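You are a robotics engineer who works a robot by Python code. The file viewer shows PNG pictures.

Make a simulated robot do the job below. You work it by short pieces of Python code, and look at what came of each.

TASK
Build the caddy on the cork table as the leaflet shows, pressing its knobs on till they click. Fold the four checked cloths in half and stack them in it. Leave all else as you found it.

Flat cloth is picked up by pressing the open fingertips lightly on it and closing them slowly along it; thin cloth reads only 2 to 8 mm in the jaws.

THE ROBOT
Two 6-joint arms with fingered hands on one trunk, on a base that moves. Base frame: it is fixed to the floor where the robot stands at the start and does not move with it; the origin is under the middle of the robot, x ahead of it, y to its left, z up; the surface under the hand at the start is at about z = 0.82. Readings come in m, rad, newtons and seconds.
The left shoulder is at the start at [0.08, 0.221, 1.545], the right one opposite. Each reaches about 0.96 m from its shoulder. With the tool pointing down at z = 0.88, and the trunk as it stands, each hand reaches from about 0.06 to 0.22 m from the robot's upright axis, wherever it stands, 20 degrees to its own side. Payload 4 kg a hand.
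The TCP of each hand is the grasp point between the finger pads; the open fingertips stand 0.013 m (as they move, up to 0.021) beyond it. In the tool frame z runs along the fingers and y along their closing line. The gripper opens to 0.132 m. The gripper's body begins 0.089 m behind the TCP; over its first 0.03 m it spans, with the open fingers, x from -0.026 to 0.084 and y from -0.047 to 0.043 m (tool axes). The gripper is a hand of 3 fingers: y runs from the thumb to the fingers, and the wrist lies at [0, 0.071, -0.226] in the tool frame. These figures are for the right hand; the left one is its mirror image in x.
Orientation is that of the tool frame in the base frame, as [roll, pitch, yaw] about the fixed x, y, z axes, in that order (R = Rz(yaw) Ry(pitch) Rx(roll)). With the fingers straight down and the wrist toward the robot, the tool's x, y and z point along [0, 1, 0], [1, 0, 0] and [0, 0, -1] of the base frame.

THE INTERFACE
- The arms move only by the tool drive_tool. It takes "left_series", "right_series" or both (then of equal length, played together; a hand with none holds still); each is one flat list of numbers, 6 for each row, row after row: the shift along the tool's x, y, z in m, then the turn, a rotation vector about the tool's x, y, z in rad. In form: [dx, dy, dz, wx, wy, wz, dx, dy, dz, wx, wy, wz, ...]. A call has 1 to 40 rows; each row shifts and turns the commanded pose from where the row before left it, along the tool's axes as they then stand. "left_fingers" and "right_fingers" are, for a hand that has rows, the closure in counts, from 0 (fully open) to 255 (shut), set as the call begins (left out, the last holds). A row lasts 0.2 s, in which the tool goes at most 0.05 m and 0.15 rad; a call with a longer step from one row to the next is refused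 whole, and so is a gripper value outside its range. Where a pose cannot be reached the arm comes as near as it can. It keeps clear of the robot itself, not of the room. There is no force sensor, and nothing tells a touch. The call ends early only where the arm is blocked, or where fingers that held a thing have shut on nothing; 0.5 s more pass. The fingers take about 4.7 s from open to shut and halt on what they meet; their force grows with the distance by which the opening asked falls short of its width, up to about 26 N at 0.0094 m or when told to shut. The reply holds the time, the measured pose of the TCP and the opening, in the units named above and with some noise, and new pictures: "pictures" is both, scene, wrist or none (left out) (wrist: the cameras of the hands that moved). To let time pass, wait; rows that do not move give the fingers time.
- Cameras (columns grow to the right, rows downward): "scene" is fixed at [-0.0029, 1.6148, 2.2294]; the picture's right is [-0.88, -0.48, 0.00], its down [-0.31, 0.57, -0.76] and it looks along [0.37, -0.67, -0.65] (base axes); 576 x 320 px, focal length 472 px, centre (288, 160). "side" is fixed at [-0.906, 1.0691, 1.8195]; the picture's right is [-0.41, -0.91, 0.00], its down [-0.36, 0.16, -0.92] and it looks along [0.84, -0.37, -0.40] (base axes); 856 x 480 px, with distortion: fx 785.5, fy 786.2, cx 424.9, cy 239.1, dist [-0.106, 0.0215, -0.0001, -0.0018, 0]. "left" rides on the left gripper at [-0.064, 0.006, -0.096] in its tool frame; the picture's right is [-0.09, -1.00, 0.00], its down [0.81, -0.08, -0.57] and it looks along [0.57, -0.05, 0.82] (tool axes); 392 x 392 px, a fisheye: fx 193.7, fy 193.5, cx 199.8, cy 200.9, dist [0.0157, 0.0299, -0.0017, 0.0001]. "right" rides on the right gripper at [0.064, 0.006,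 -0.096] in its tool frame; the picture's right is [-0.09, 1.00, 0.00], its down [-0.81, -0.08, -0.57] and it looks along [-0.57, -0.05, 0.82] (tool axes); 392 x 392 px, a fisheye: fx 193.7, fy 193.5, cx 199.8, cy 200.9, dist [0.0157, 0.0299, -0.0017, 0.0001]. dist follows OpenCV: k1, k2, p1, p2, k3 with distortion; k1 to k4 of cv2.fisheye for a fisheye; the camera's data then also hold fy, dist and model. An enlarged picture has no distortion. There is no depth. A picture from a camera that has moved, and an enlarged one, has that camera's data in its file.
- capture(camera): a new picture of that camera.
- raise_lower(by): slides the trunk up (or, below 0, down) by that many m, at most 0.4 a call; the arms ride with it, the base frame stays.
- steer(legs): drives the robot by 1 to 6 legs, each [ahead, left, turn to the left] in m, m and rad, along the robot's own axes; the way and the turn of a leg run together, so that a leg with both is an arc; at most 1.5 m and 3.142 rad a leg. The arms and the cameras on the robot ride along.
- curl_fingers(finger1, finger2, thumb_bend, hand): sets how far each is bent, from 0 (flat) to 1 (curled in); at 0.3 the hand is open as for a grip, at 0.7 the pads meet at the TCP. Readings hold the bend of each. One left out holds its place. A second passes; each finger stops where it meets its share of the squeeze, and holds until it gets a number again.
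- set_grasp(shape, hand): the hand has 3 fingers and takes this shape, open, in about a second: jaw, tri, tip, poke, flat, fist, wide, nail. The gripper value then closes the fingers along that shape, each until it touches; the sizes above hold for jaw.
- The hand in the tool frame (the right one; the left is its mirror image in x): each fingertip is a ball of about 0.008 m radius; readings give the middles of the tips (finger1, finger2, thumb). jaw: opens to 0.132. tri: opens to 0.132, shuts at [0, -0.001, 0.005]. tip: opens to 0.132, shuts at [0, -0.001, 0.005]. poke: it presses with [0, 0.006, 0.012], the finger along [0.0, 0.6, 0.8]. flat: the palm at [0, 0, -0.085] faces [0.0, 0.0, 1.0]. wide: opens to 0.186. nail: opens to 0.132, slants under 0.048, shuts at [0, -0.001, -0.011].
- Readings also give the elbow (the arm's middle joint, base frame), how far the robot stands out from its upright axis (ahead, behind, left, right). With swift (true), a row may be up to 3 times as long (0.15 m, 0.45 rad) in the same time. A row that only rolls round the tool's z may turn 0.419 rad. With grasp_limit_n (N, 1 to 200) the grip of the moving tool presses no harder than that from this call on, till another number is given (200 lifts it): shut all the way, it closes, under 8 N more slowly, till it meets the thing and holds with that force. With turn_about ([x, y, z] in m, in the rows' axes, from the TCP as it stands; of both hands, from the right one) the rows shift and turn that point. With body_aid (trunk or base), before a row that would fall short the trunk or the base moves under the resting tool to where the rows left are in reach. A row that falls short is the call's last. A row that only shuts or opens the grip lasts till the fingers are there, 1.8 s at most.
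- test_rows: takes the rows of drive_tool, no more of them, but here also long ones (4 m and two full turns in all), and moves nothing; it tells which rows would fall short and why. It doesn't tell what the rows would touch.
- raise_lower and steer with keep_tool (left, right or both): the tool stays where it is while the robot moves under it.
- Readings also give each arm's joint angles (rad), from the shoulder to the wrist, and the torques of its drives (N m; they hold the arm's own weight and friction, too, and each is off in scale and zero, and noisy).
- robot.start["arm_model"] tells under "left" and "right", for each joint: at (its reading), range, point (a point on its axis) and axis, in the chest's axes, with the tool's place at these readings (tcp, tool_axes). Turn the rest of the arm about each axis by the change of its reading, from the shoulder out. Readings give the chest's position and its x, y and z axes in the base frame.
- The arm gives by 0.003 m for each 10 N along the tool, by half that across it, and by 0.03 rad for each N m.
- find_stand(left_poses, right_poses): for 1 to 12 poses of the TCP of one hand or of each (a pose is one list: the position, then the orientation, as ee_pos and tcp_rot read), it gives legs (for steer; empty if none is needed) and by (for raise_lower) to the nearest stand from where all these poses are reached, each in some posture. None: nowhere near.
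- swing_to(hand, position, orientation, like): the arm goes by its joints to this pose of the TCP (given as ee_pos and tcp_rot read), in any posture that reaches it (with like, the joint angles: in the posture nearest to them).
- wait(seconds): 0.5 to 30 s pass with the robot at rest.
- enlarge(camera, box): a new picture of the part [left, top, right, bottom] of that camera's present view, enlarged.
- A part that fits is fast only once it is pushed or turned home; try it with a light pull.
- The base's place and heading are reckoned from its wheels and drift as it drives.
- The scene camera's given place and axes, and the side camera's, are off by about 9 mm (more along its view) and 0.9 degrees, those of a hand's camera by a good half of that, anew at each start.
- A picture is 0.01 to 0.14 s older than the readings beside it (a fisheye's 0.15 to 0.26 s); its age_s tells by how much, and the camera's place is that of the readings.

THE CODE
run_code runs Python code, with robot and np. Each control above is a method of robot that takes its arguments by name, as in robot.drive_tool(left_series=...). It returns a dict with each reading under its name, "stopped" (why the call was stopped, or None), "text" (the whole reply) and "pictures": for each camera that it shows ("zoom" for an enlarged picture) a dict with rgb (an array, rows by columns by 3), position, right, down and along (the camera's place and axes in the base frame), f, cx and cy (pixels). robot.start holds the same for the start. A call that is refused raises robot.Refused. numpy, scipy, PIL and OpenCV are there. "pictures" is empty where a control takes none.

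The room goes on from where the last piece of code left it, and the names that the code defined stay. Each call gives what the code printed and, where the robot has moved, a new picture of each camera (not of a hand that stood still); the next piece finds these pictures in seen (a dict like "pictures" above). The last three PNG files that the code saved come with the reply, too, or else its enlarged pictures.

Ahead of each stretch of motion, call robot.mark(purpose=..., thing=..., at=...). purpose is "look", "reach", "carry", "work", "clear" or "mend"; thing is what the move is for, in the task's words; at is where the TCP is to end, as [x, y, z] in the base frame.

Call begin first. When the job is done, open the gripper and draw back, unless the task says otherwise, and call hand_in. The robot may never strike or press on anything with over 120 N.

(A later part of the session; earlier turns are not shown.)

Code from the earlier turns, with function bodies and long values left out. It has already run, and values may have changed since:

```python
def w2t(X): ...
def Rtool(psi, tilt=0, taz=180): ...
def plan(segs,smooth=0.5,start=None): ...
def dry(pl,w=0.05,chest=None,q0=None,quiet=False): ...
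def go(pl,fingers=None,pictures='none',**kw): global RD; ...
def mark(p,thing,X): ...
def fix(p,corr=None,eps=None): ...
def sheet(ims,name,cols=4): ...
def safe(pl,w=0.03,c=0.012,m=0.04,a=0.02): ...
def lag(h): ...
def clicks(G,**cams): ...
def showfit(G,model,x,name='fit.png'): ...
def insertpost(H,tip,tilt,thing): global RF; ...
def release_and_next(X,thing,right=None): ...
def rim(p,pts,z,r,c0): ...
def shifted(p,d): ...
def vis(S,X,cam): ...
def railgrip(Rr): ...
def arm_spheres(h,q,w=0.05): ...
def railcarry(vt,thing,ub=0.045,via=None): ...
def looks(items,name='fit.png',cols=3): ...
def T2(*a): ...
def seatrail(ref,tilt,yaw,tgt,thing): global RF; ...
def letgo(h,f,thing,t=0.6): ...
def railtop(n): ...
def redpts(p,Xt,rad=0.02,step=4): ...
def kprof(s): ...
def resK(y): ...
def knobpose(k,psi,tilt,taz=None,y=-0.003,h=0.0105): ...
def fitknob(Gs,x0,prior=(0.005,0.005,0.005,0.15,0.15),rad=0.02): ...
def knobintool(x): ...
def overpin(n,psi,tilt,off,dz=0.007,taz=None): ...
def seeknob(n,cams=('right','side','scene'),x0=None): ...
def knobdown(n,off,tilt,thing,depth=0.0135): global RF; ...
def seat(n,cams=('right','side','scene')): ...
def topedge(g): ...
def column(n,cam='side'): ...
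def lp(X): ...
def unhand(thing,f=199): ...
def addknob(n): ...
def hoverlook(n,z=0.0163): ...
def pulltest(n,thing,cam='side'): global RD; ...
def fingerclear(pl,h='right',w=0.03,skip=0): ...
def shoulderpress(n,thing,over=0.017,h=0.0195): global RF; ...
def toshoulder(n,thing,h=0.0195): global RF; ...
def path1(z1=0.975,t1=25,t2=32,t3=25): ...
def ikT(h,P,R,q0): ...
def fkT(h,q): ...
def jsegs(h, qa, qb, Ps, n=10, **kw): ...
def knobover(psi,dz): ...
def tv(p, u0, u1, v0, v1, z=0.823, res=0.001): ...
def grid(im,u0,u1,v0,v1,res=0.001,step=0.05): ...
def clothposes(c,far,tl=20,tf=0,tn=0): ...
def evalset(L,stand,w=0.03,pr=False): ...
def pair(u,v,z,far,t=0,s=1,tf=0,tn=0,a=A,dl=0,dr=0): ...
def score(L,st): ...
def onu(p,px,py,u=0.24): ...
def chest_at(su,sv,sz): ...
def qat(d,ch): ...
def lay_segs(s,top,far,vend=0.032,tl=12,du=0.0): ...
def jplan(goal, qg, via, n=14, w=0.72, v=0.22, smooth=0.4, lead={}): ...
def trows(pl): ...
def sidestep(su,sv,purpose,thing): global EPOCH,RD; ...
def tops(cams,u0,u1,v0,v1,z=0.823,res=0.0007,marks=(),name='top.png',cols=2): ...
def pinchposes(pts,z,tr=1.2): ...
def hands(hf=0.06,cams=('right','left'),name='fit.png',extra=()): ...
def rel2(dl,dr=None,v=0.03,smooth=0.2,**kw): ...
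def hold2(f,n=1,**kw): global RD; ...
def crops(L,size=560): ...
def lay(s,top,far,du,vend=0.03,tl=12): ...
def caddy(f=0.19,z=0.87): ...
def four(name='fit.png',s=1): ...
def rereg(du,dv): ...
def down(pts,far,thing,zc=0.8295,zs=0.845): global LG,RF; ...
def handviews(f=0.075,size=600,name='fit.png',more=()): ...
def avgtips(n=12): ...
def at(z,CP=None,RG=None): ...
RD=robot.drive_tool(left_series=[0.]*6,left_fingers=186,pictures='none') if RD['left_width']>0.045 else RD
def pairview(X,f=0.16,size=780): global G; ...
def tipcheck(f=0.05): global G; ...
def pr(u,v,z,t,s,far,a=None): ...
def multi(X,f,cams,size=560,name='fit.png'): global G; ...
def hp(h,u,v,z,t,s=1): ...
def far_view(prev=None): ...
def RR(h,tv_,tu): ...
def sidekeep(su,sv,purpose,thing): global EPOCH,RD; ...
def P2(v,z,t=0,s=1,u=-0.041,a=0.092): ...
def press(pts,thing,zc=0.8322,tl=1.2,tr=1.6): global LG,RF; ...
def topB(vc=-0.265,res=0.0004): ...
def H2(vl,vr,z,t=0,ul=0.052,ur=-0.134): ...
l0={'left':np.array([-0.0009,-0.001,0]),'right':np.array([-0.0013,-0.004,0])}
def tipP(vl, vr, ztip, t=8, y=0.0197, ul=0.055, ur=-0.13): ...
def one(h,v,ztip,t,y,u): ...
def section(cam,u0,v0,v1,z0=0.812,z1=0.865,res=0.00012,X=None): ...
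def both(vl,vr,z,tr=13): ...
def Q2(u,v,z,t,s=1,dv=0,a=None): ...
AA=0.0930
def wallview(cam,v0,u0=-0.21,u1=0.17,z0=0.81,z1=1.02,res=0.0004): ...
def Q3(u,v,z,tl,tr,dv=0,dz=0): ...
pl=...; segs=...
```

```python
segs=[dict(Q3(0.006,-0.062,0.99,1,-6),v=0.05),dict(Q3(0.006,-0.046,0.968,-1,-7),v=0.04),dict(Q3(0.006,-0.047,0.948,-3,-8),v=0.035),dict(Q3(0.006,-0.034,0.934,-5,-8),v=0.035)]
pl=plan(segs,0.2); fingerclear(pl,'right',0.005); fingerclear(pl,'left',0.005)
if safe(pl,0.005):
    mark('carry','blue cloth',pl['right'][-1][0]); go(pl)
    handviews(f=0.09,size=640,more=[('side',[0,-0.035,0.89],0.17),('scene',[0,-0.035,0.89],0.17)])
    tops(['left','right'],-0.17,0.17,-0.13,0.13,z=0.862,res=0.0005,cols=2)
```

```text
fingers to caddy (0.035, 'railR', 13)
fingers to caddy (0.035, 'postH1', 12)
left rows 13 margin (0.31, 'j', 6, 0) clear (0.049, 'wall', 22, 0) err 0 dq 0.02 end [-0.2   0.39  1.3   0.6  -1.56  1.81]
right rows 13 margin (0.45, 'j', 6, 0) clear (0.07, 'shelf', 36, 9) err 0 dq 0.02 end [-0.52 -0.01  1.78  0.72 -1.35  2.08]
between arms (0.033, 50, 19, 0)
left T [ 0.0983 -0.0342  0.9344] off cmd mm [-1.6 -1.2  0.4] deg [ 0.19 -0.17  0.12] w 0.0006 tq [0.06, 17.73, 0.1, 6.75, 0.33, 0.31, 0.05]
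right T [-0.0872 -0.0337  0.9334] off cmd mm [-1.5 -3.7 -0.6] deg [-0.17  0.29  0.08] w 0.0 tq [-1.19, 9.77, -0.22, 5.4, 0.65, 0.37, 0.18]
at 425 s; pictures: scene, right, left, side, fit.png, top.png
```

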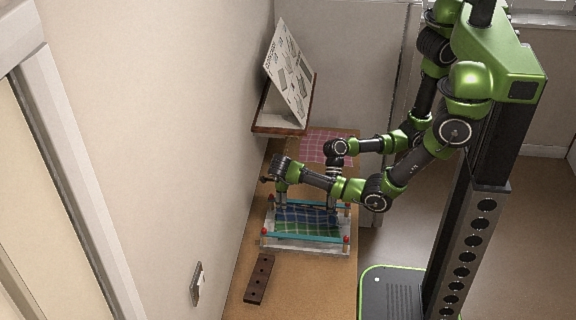

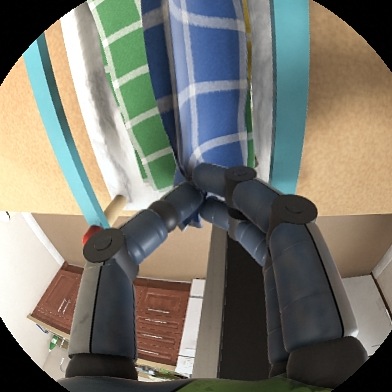

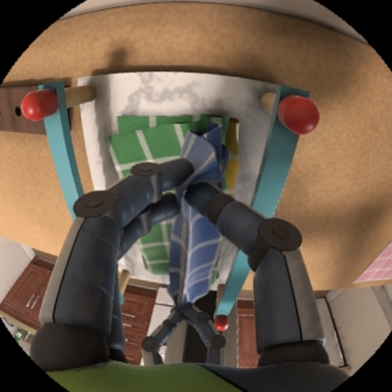

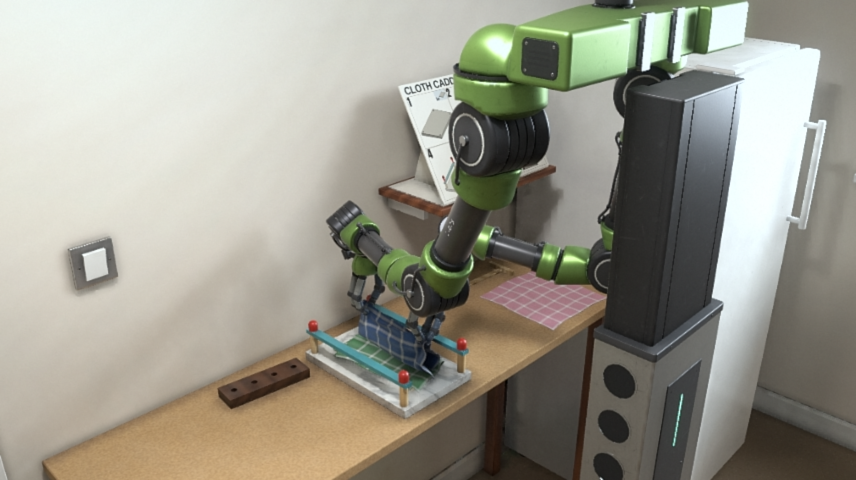

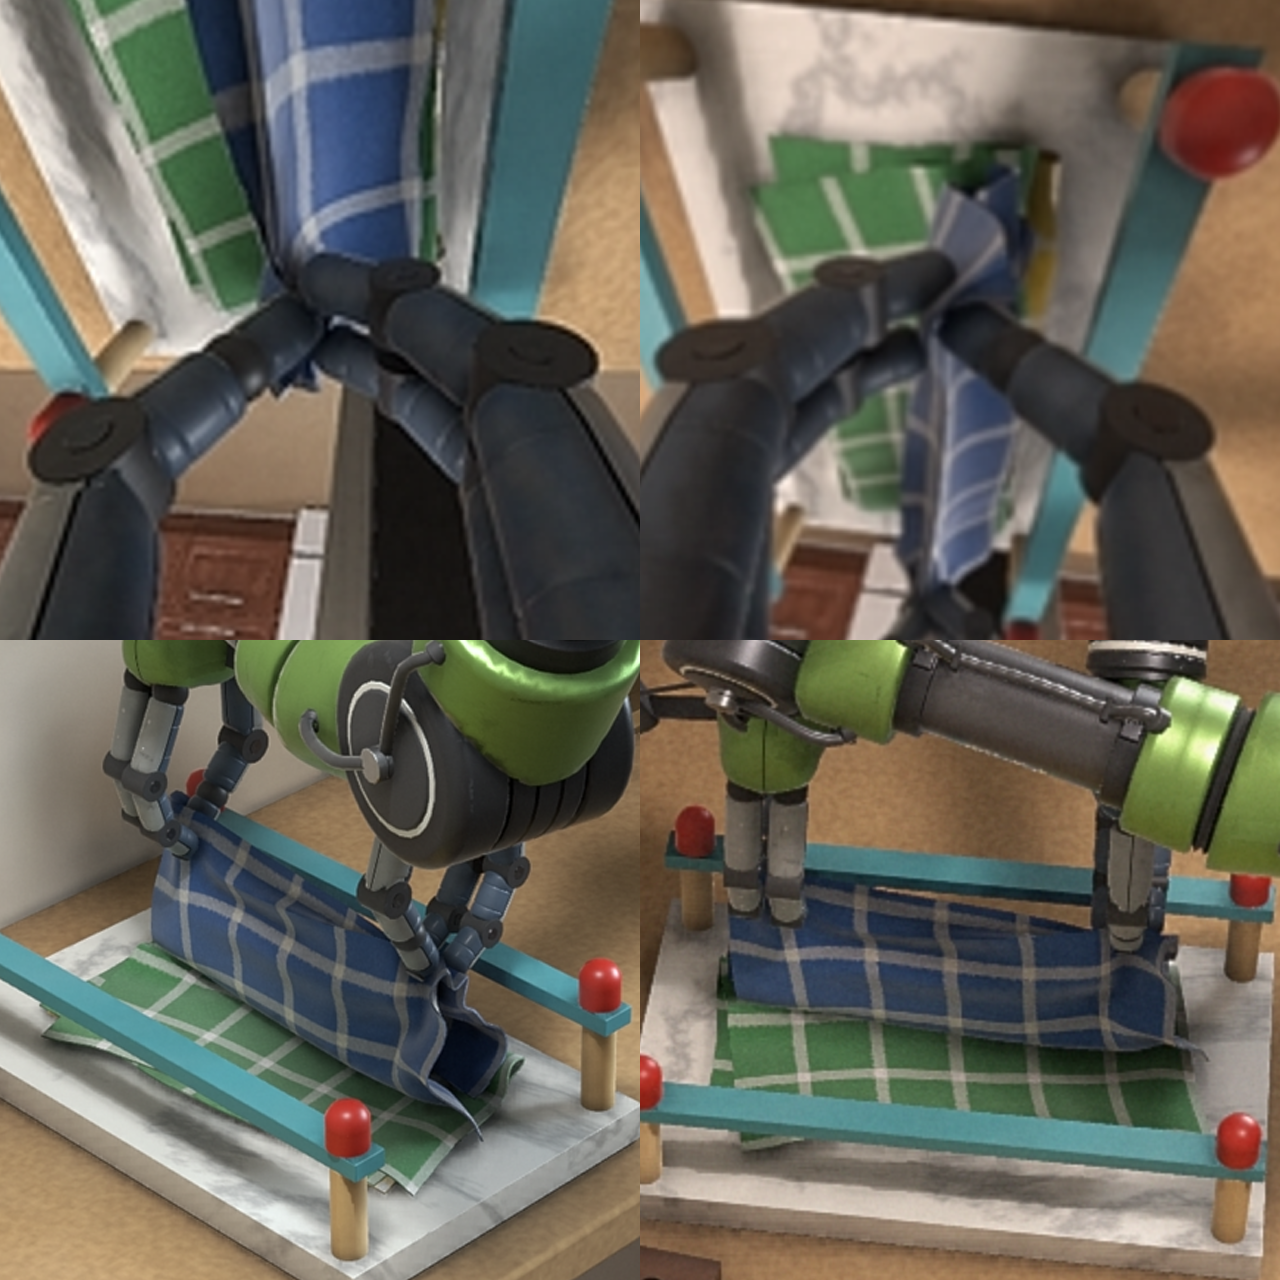

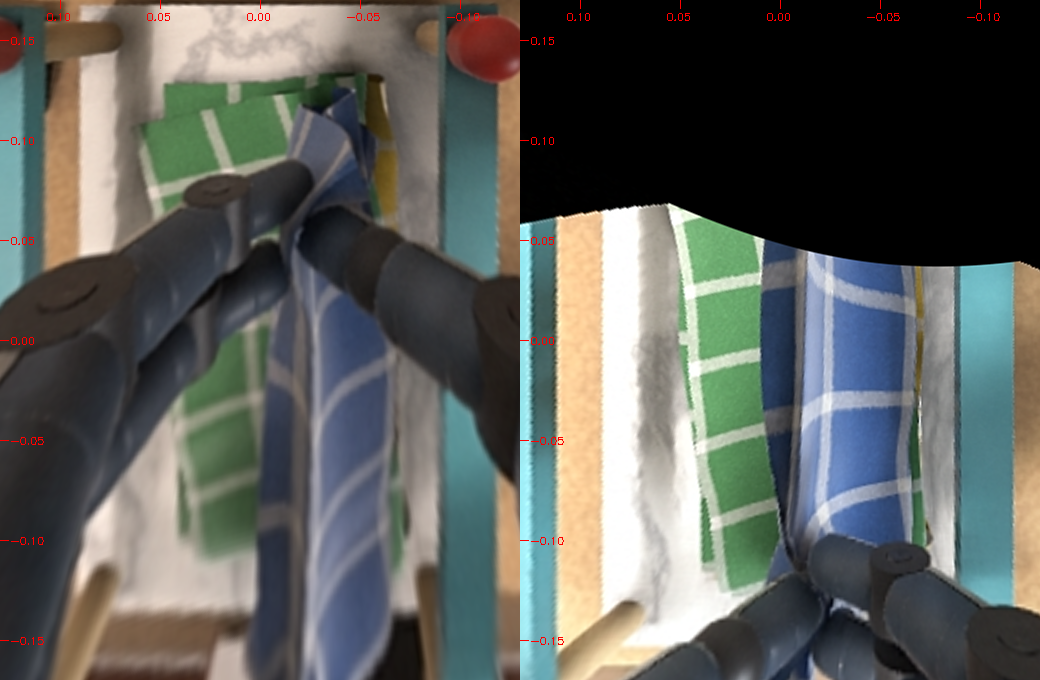

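```python
G=multi([-0.115,-0.04,0.875],0.06,['side','scene','right'],size=620); A1=[G[c]['rgb'] for c in G]; G1=G
G=multi([0.115,-0.04,0.875],0.06,['side','scene','left'],size=620); A2=[G[c]['rgb'] for c in G]; G2=G
sheet([np.clip(a.astype(float)*1.25,0,255).astype(np.uint8) for a in A1+A2],'fit.png',3)
```

```text
at 425 s; pictures: fit.png
```

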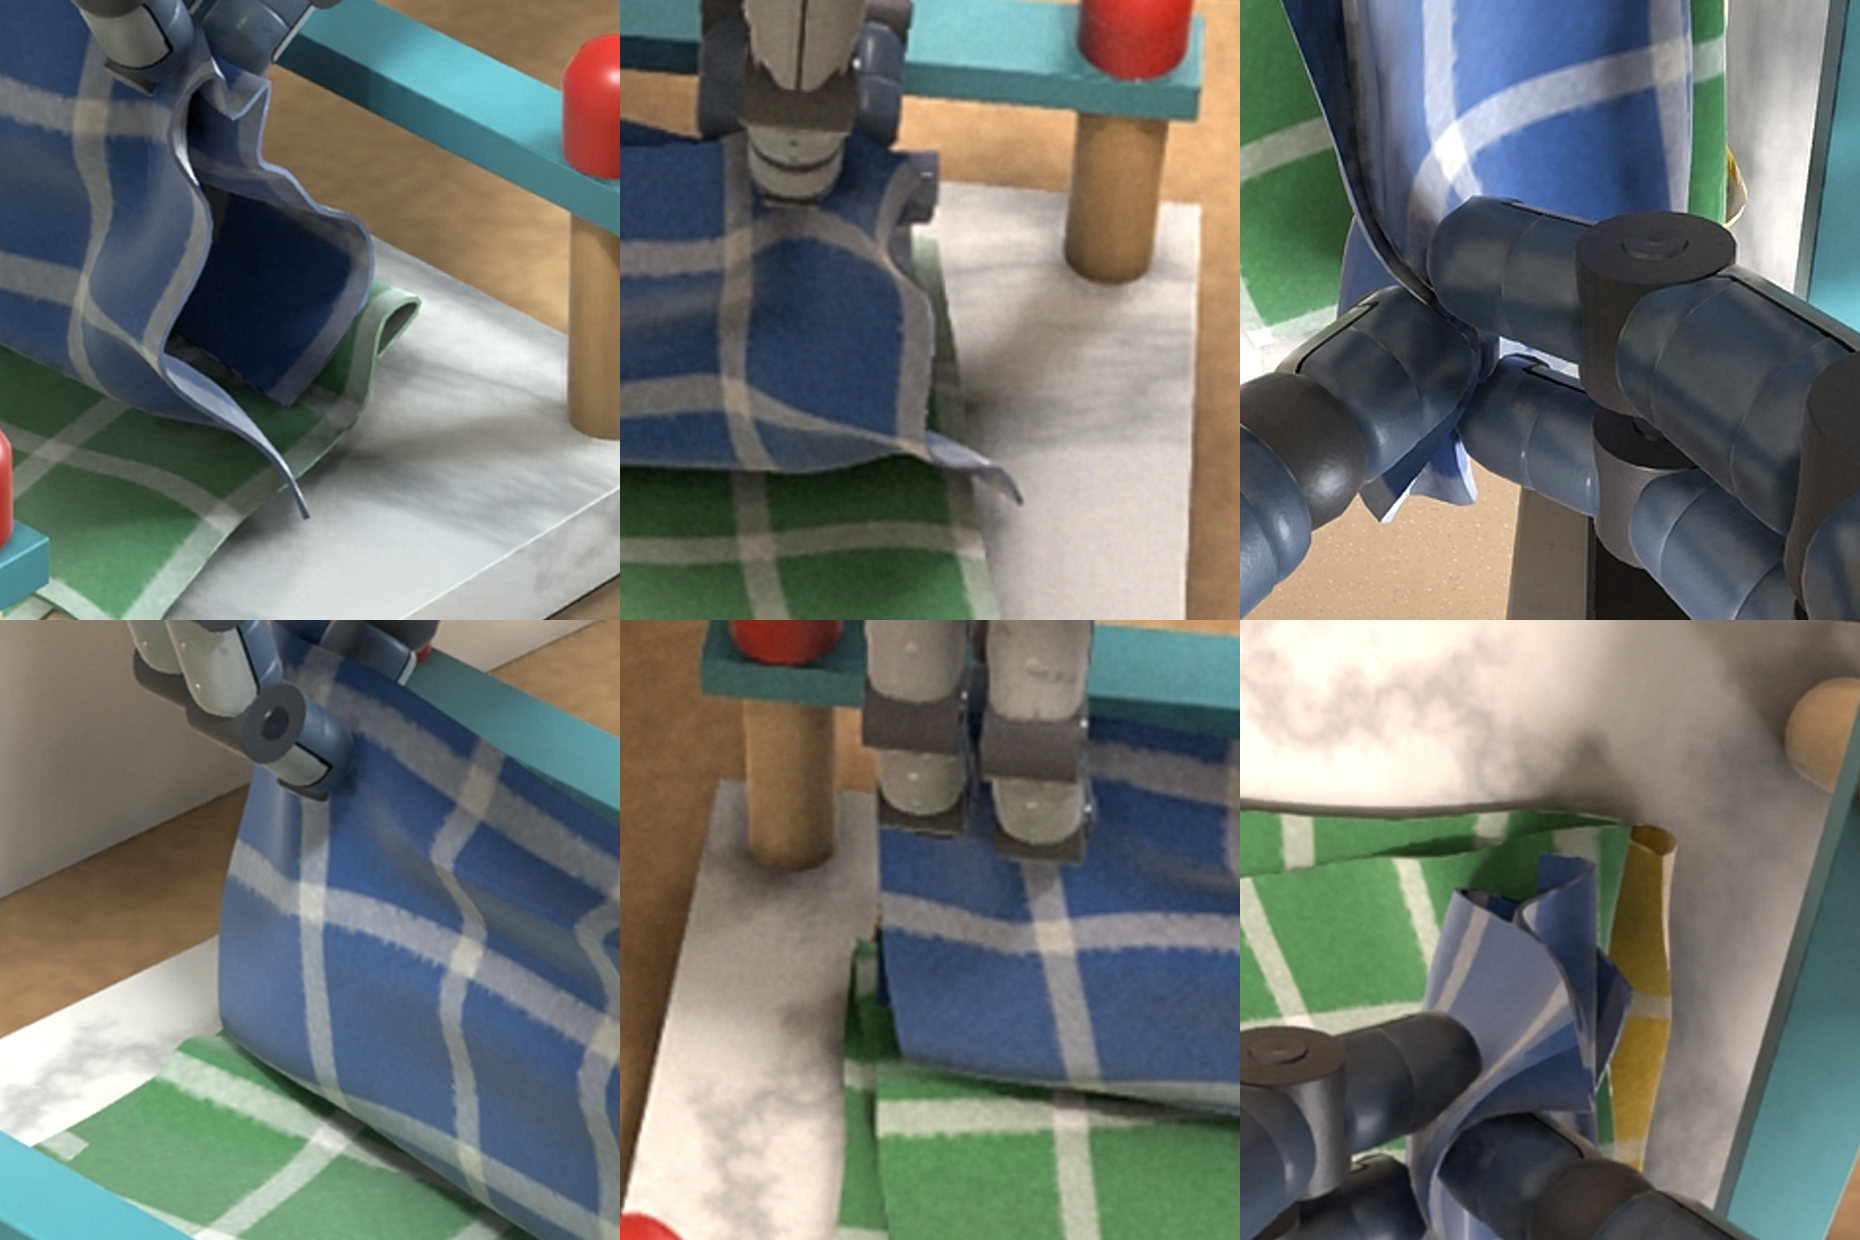

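```python
def ray_z(g,px,py,z):
    q=fix(g); d=q['along']+q['right']*(px-q['cx'])/q['f']+q['down']*(py-q['cy'])/q['f']; s=(z-q['position'][2])/d[2]; return np.round(w2t(q['position']+s*d),4)
G=G1; print('near long',T2(('side',307,519),('scene',1021,503)))
print('near short',ray_z(G1['side'],292,405,0.855),ray_z(G1['side'],292,405,0.86), 'its edge further',ray_z(G1['side'],185,335,0.856))
print('far short',ray_z(G2['left'],1540-1240,855-620,0.865),ray_z(G2['left'],1590-1240,860-620,0.88),'edge',ray_z(G2['left'],1630-1240,995-620,0.86))
print('far long',ray_z(G2['left'],1505-1240,900-620,0.86),ray_z(G2['left'],1458-1240,890-620,0.87))
for px,py in((222,1030),(335,1110),(490,1210)): print('belly',ray_z(G2['side'],px,py-620,0.858))
```

```text
near long (array([-0.1353, -0.018 ,  0.847 ]), [0.0001, 0.0001])
near short [-0.1143 -0.0359  0.855 ] [-0.1196 -0.0303  0.86  ] its edge further [-0.0831 -0.0381  0.856 ]
far short [ 0.1263 -0.0364  0.865 ] [ 0.1295 -0.0457  0.88  ] edge [ 0.0983 -0.0591  0.86  ]
far long [ 0.1157 -0.0299  0.86  ] [ 0.1193 -0.0212  0.87  ]
belly [ 0.1208 -0.0218  0.858 ]
belly [ 0.0829 -0.017   0.858 ]
belly [ 0.0351 -0.013   0.858 ]
at 425 s; pictures: none, as the robot has not moved
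```

```python
segs=[dict(Q3(0.006,-0.046,0.972,2,-4),v=0.07),dict(Q3(0.005,-0.056,1.002,6,-1),v=0.06),dict(Q3(0.005,-0.070,1.0,8,1),v=0.04)]
pl=plan(segs,0.2)
if safe(pl,0.005):
    mark('mend','blue cloth',pl['right'][-1][0]); go(pl)
    handviews(f=0.09,size=640,more=[('side',[0,-0.06,0.91],0.17),('scene',[0,-0.06,0.91],0.17)])
    sheet([wallview('scene',-0.065,-0.19,0.19,0.83,1.05),wallview('side',-0.065,-0.19,0.19,0.83,1.05)],'top.png',2)
```

```text
left rows 9 margin (0.36, 'j', 6, 6) clear (0.051, 'wall', 22, 0) err 0 dq 0.04 end [-0.17  0.4   1.44  0.82 -1.62  1.89]
right rows 9 margin (0.39, 'j', 6, 9) clear (0.076, 'shelf', 36, 0) err 0 dq 0.04 end [-0.52  0.03  1.97  0.58 -1.62  2.23]
between arms (0.036, 49, 20, 3)
left T [ 0.0974 -0.0704  1.0005] off cmd mm [-1.5 -1.4  0.5] deg [ 0.29 -0.29 -0.11] w 0.0006 tq [0.34, 16.55, 0.25, 6.65, 0.67, 0.53, -0.01]
right T [-0.0877 -0.0698  0.9997] off cmd mm [-1.  -3.8 -0.3] deg [ 0.11 -0.   -0.03] w 0.0 tq [-1.67, 10.46, -0.37, 5.28, 0.35, 0.28, 0.24]
at 428 s; pictures: scene, right, left, side, fit.png, top.png
```

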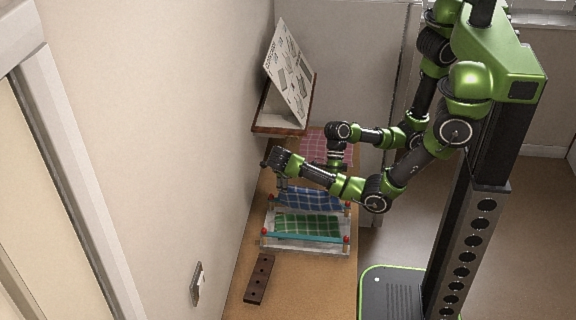

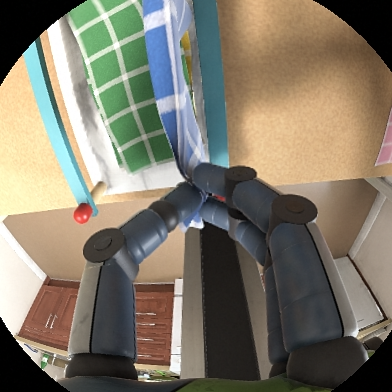

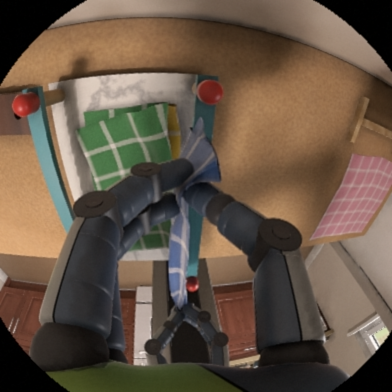

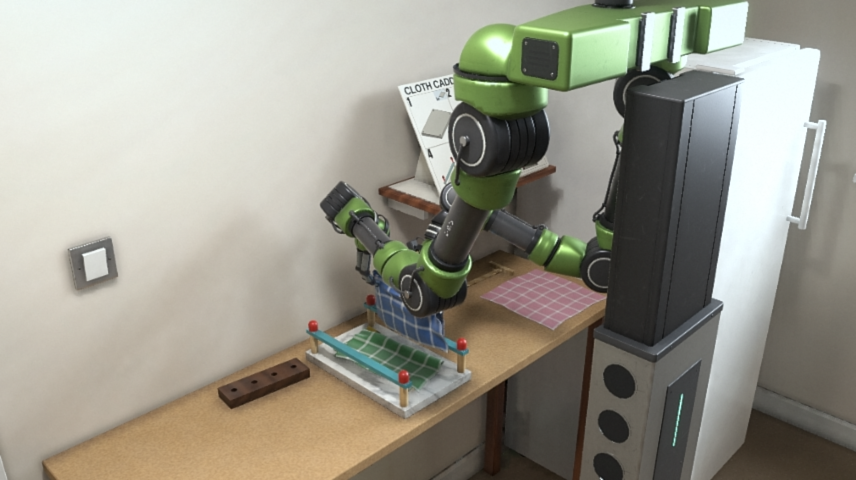

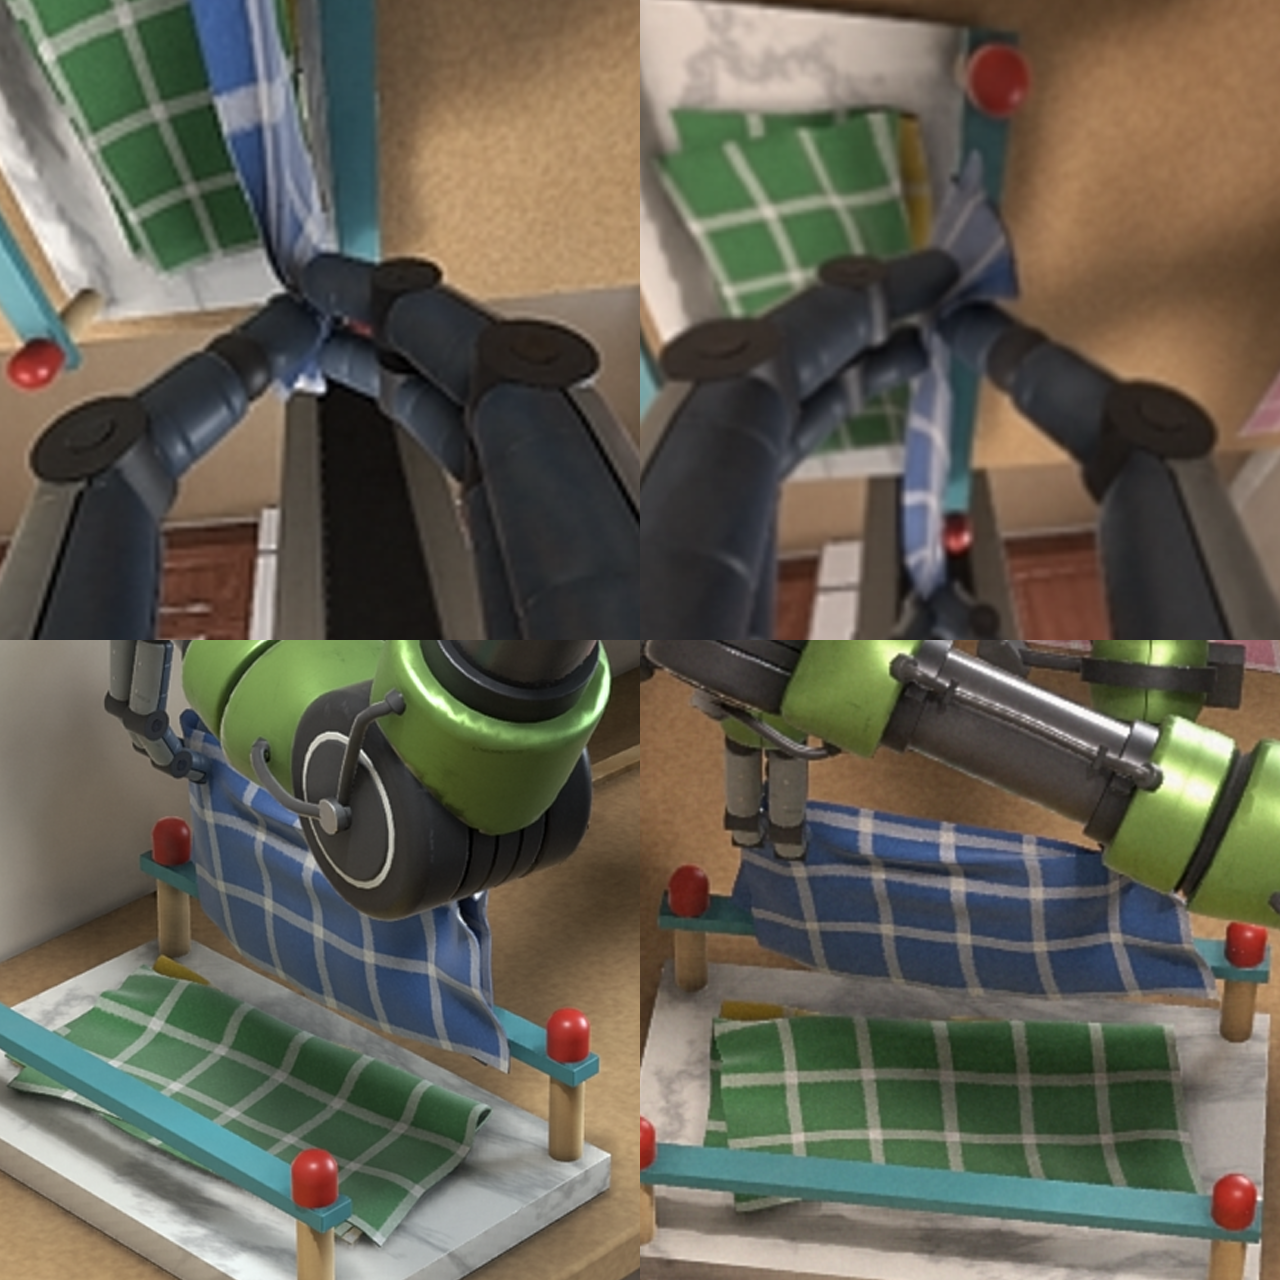

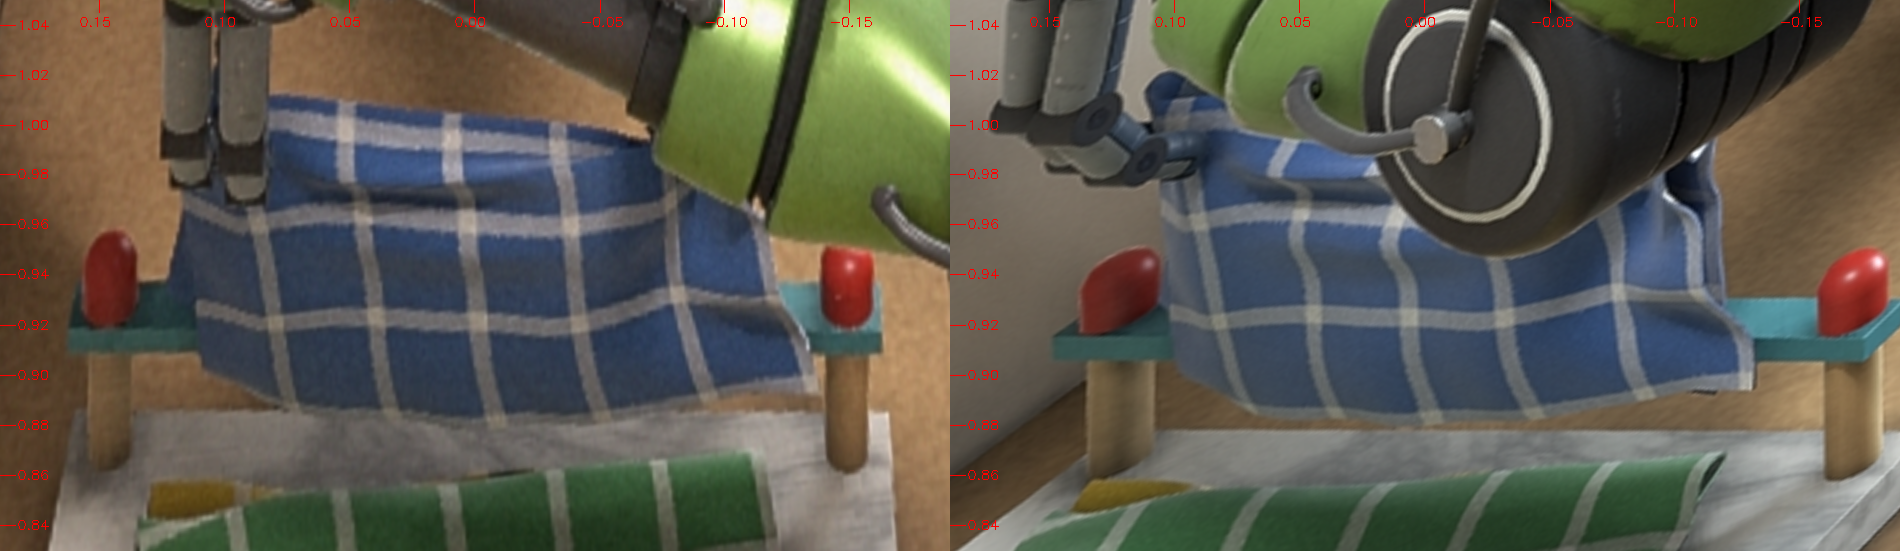

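```python
def Q4(vf,zf,vn,zn,tl,tr,u=0.005,a=0.092):
    return {'left':(np.array([u+a,vf,zf])-l0['left'],Rtool(90,tl,90)),'right':(np.array([u-a,vn,zn])-l0['right'],Rtool(-90,tr,90))}
segs=[dict(Q4(-0.068,0.968,-0.069,0.976,8,2),v=0.05),dict(Q4(-0.056,0.949,-0.046,0.958,7,1),v=0.04),dict(Q4(-0.050,0.933,-0.026,0.942,4,-1),v=0.035),dict(Q4(-0.012,0.915,0.0,0.922,-4,-6),v=0.04)]
pl=plan(segs,0.2); fingerclear(pl,'right',0.005); fingerclear(pl,'left',0.005)
def ends(v=-0.03,f=0.075):
    global G,G1,G2
    G=multi([-0.115,v,0.875],f,['side','scene','right'],size=620); A1=[G[c]['rgb'] for c in G]; G1=G
    G=multi([0.115,v,0.875],f,['side','scene','left'],size=620); A2=[G[c]['rgb'] for c in G]; G2=G
    sheet([np.clip(a.astype(float)*1.2,0,255).astype(np.uint8) for a in A1+A2],'fit.png',3)
if safe(pl,0.005):
    mark('carry','blue cloth',pl['right'][-1][0]); go(pl); ends()
    tops(['left','right'],-0.17,0.17,-0.13,0.13,z=0.862,res=0.0005,cols=2)
```

```text
fingers to caddy (0.046, 'postH4', 6)
fingers to caddy (0.024, 'railR', 11)
left rows 17 margin (0.39, 'j', 6, 0) clear (0.052, 'wall', 22, 0) err 0 dq 0.03 end [-0.15  0.37  1.27  0.62 -1.54  1.74]
right rows 17 margin (0.39, 'j', 6, 0) clear (0.082, 'shelf', 44, 4) err 0 dq 0.02 end [-0.61  0.05  1.69  0.66 -1.28  2.14]
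between arms (0.02, 49, 20, 11)
left T [ 0.0967 -0.0119  0.9151] off cmd mm [-1.2 -0.9  0.1] deg [ 0.22 -0.12 -0.23] w 0.0004 tq [0.25, 15.93, -0.78, 6.75, 0.41, 0.17, 0.15]
right T [-0.0866  0.0001  0.9218] off cmd mm [-0.9 -3.9 -0.2] deg [ 0.11  0.17 -0.03] w 0.0 tq [-1.48, 10.42, -0.3, 5.94, 0.45, 0.57, 0.12]
at 432 s; pictures: scene, right, left, side, fit.png, top.png
```

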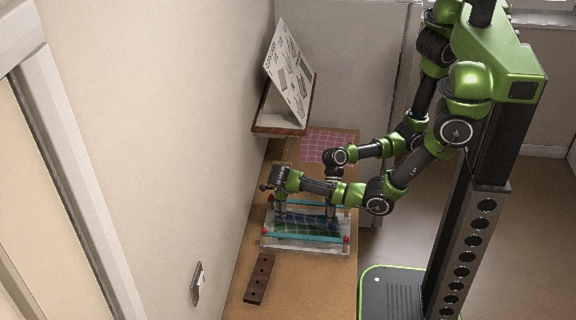

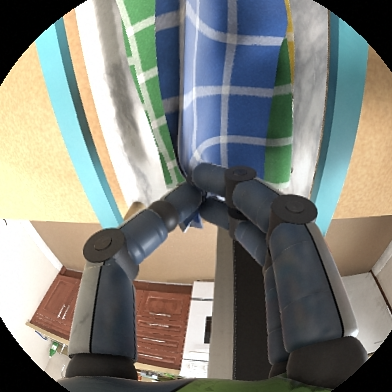

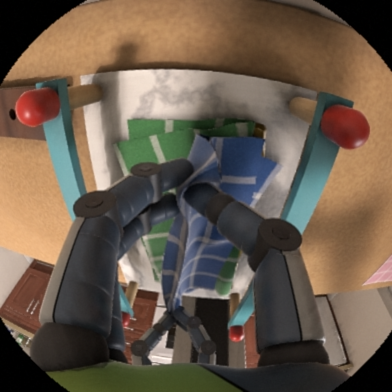

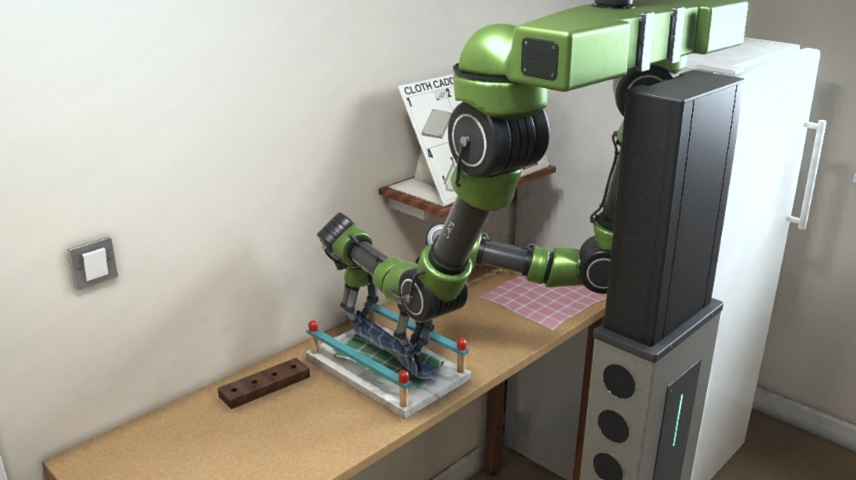

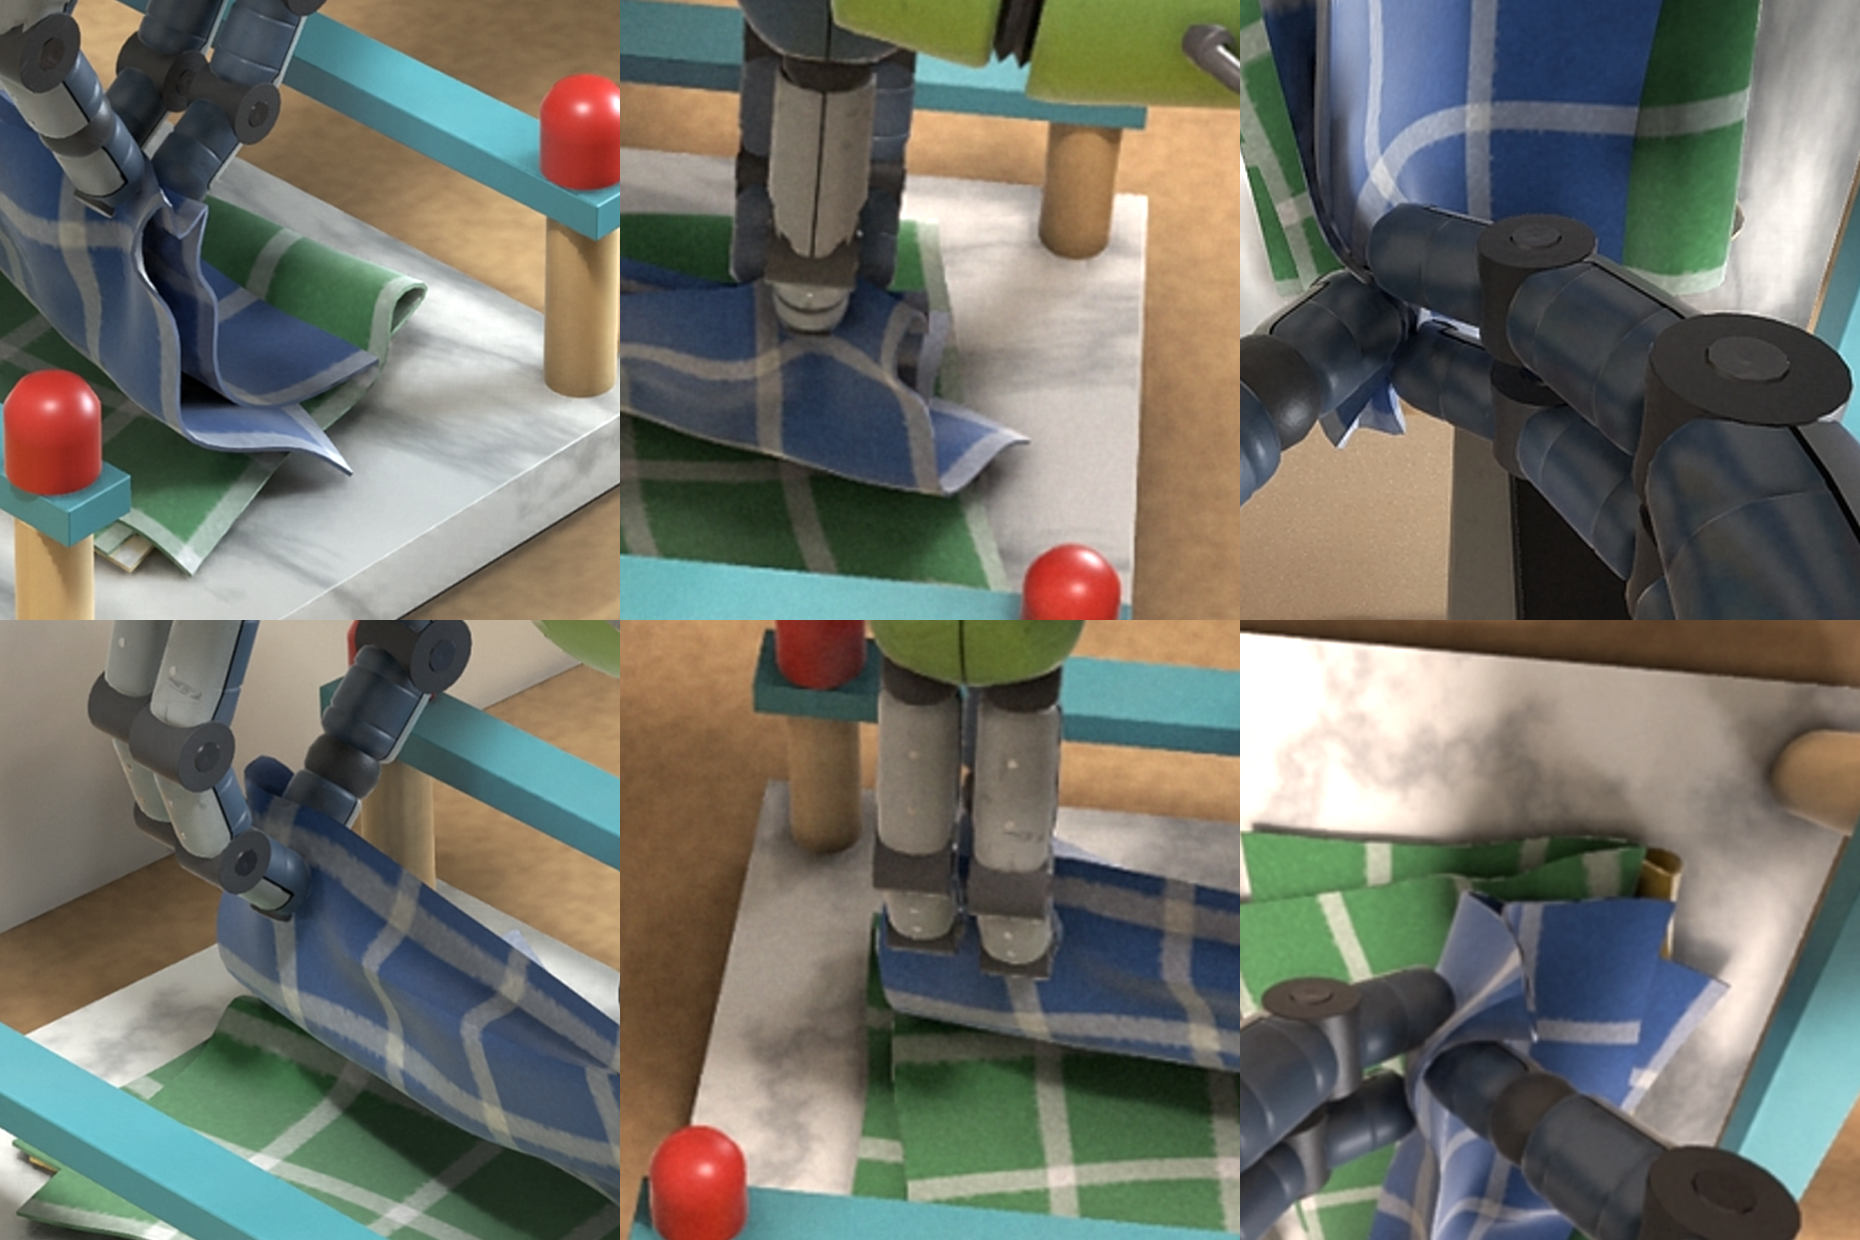

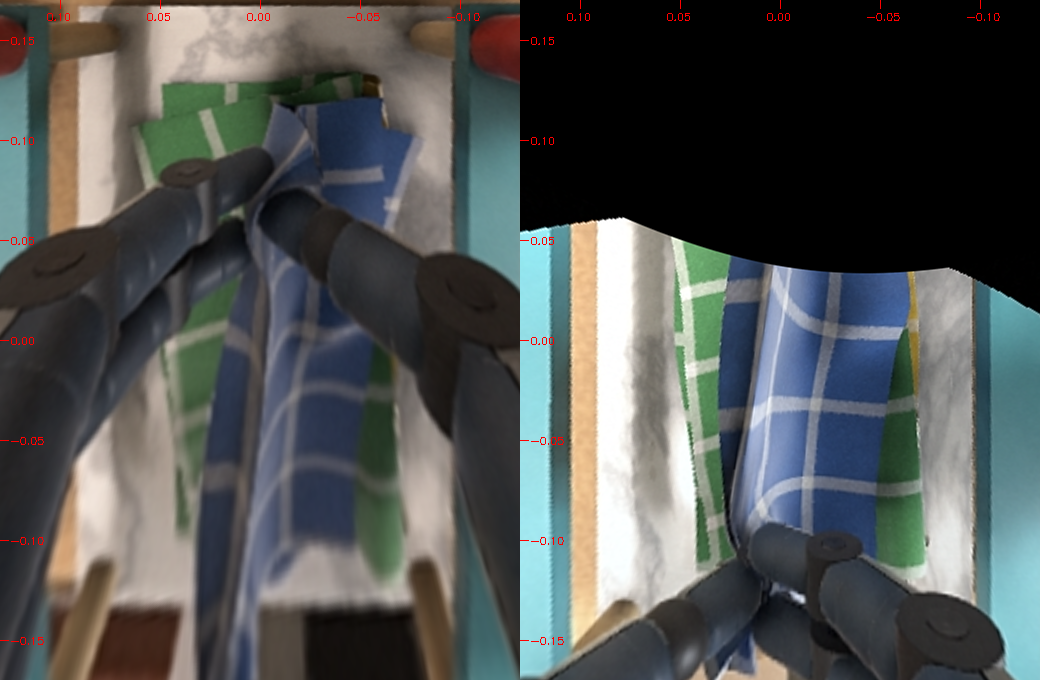

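```python
segs=[dict(Q4(-0.040,0.962,-0.036,0.966,3,-3),v=0.08),dict(Q4(-0.056,0.995,-0.062,0.995,7,0),v=0.07),dict(Q4(-0.064,0.99,-0.071,0.992,8,2),v=0.03),dict(Q4(-0.064,0.99,-0.071,0.992,8,2),t=0.2),
      dict(Q4(-0.062,0.966,-0.070,0.972,8,2),v=0.045),dict(Q4(-0.057,0.946,-0.062,0.952,7,2),v=0.035),dict(Q4(-0.053,0.929,-0.046,0.938,5,0),v=0.035),dict(Q4(-0.020,0.912,-0.012,0.922,-3,-6),v=0.04)]
pl=plan(segs,0.2); fingerclear(pl,'right',0.005); fingerclear(pl,'left',0.005)
if safe(pl,0.005):
    mark('mend','blue cloth',pl['right'][-1][0]); go(pl); ends()
    tops(['left','right'],-0.17,0.17,-0.13,0.13,z=0.862,res=0.0005,cols=2)
```

```text
fingers to caddy (0.031, 'railR', 18)
fingers to caddy (0.019, 'railR', 19)
left rows 24 margin (0.37, 'j', 6, 7) clear (0.053, 'wall', 22, 0) err 0 dq 0.03 end [-0.16  0.38  1.26  0.64 -1.53  1.74]
right rows 24 margin (0.4, 'j', 6, 9) clear (0.08, 'shelf', 44, 13) err 0 dq 0.05 end [-0.59  0.03  1.71  0.67 -1.3   2.12]
between arms (0.023, 49, 20, 0)
left T [ 0.097  -0.0202  0.9121] off cmd mm [-0.9 -1.2  0.1] deg [ 0.01  0.11 -0.34] w 0.0004 tq [0.13, 16.0, -0.59, 6.83, 0.41, 0.12, 0.12]
right T [-0.0869 -0.0111  0.9219] off cmd mm [-1.2 -3.1 -0.1] deg [ 0.11  0.17 -0.15] w 0.0 tq [-1.35, 10.18, -0.27, 5.63, 0.54, 0.52, 0.13]
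at 438 s; pictures: scene, right, left, side, fit.png, top.png
```

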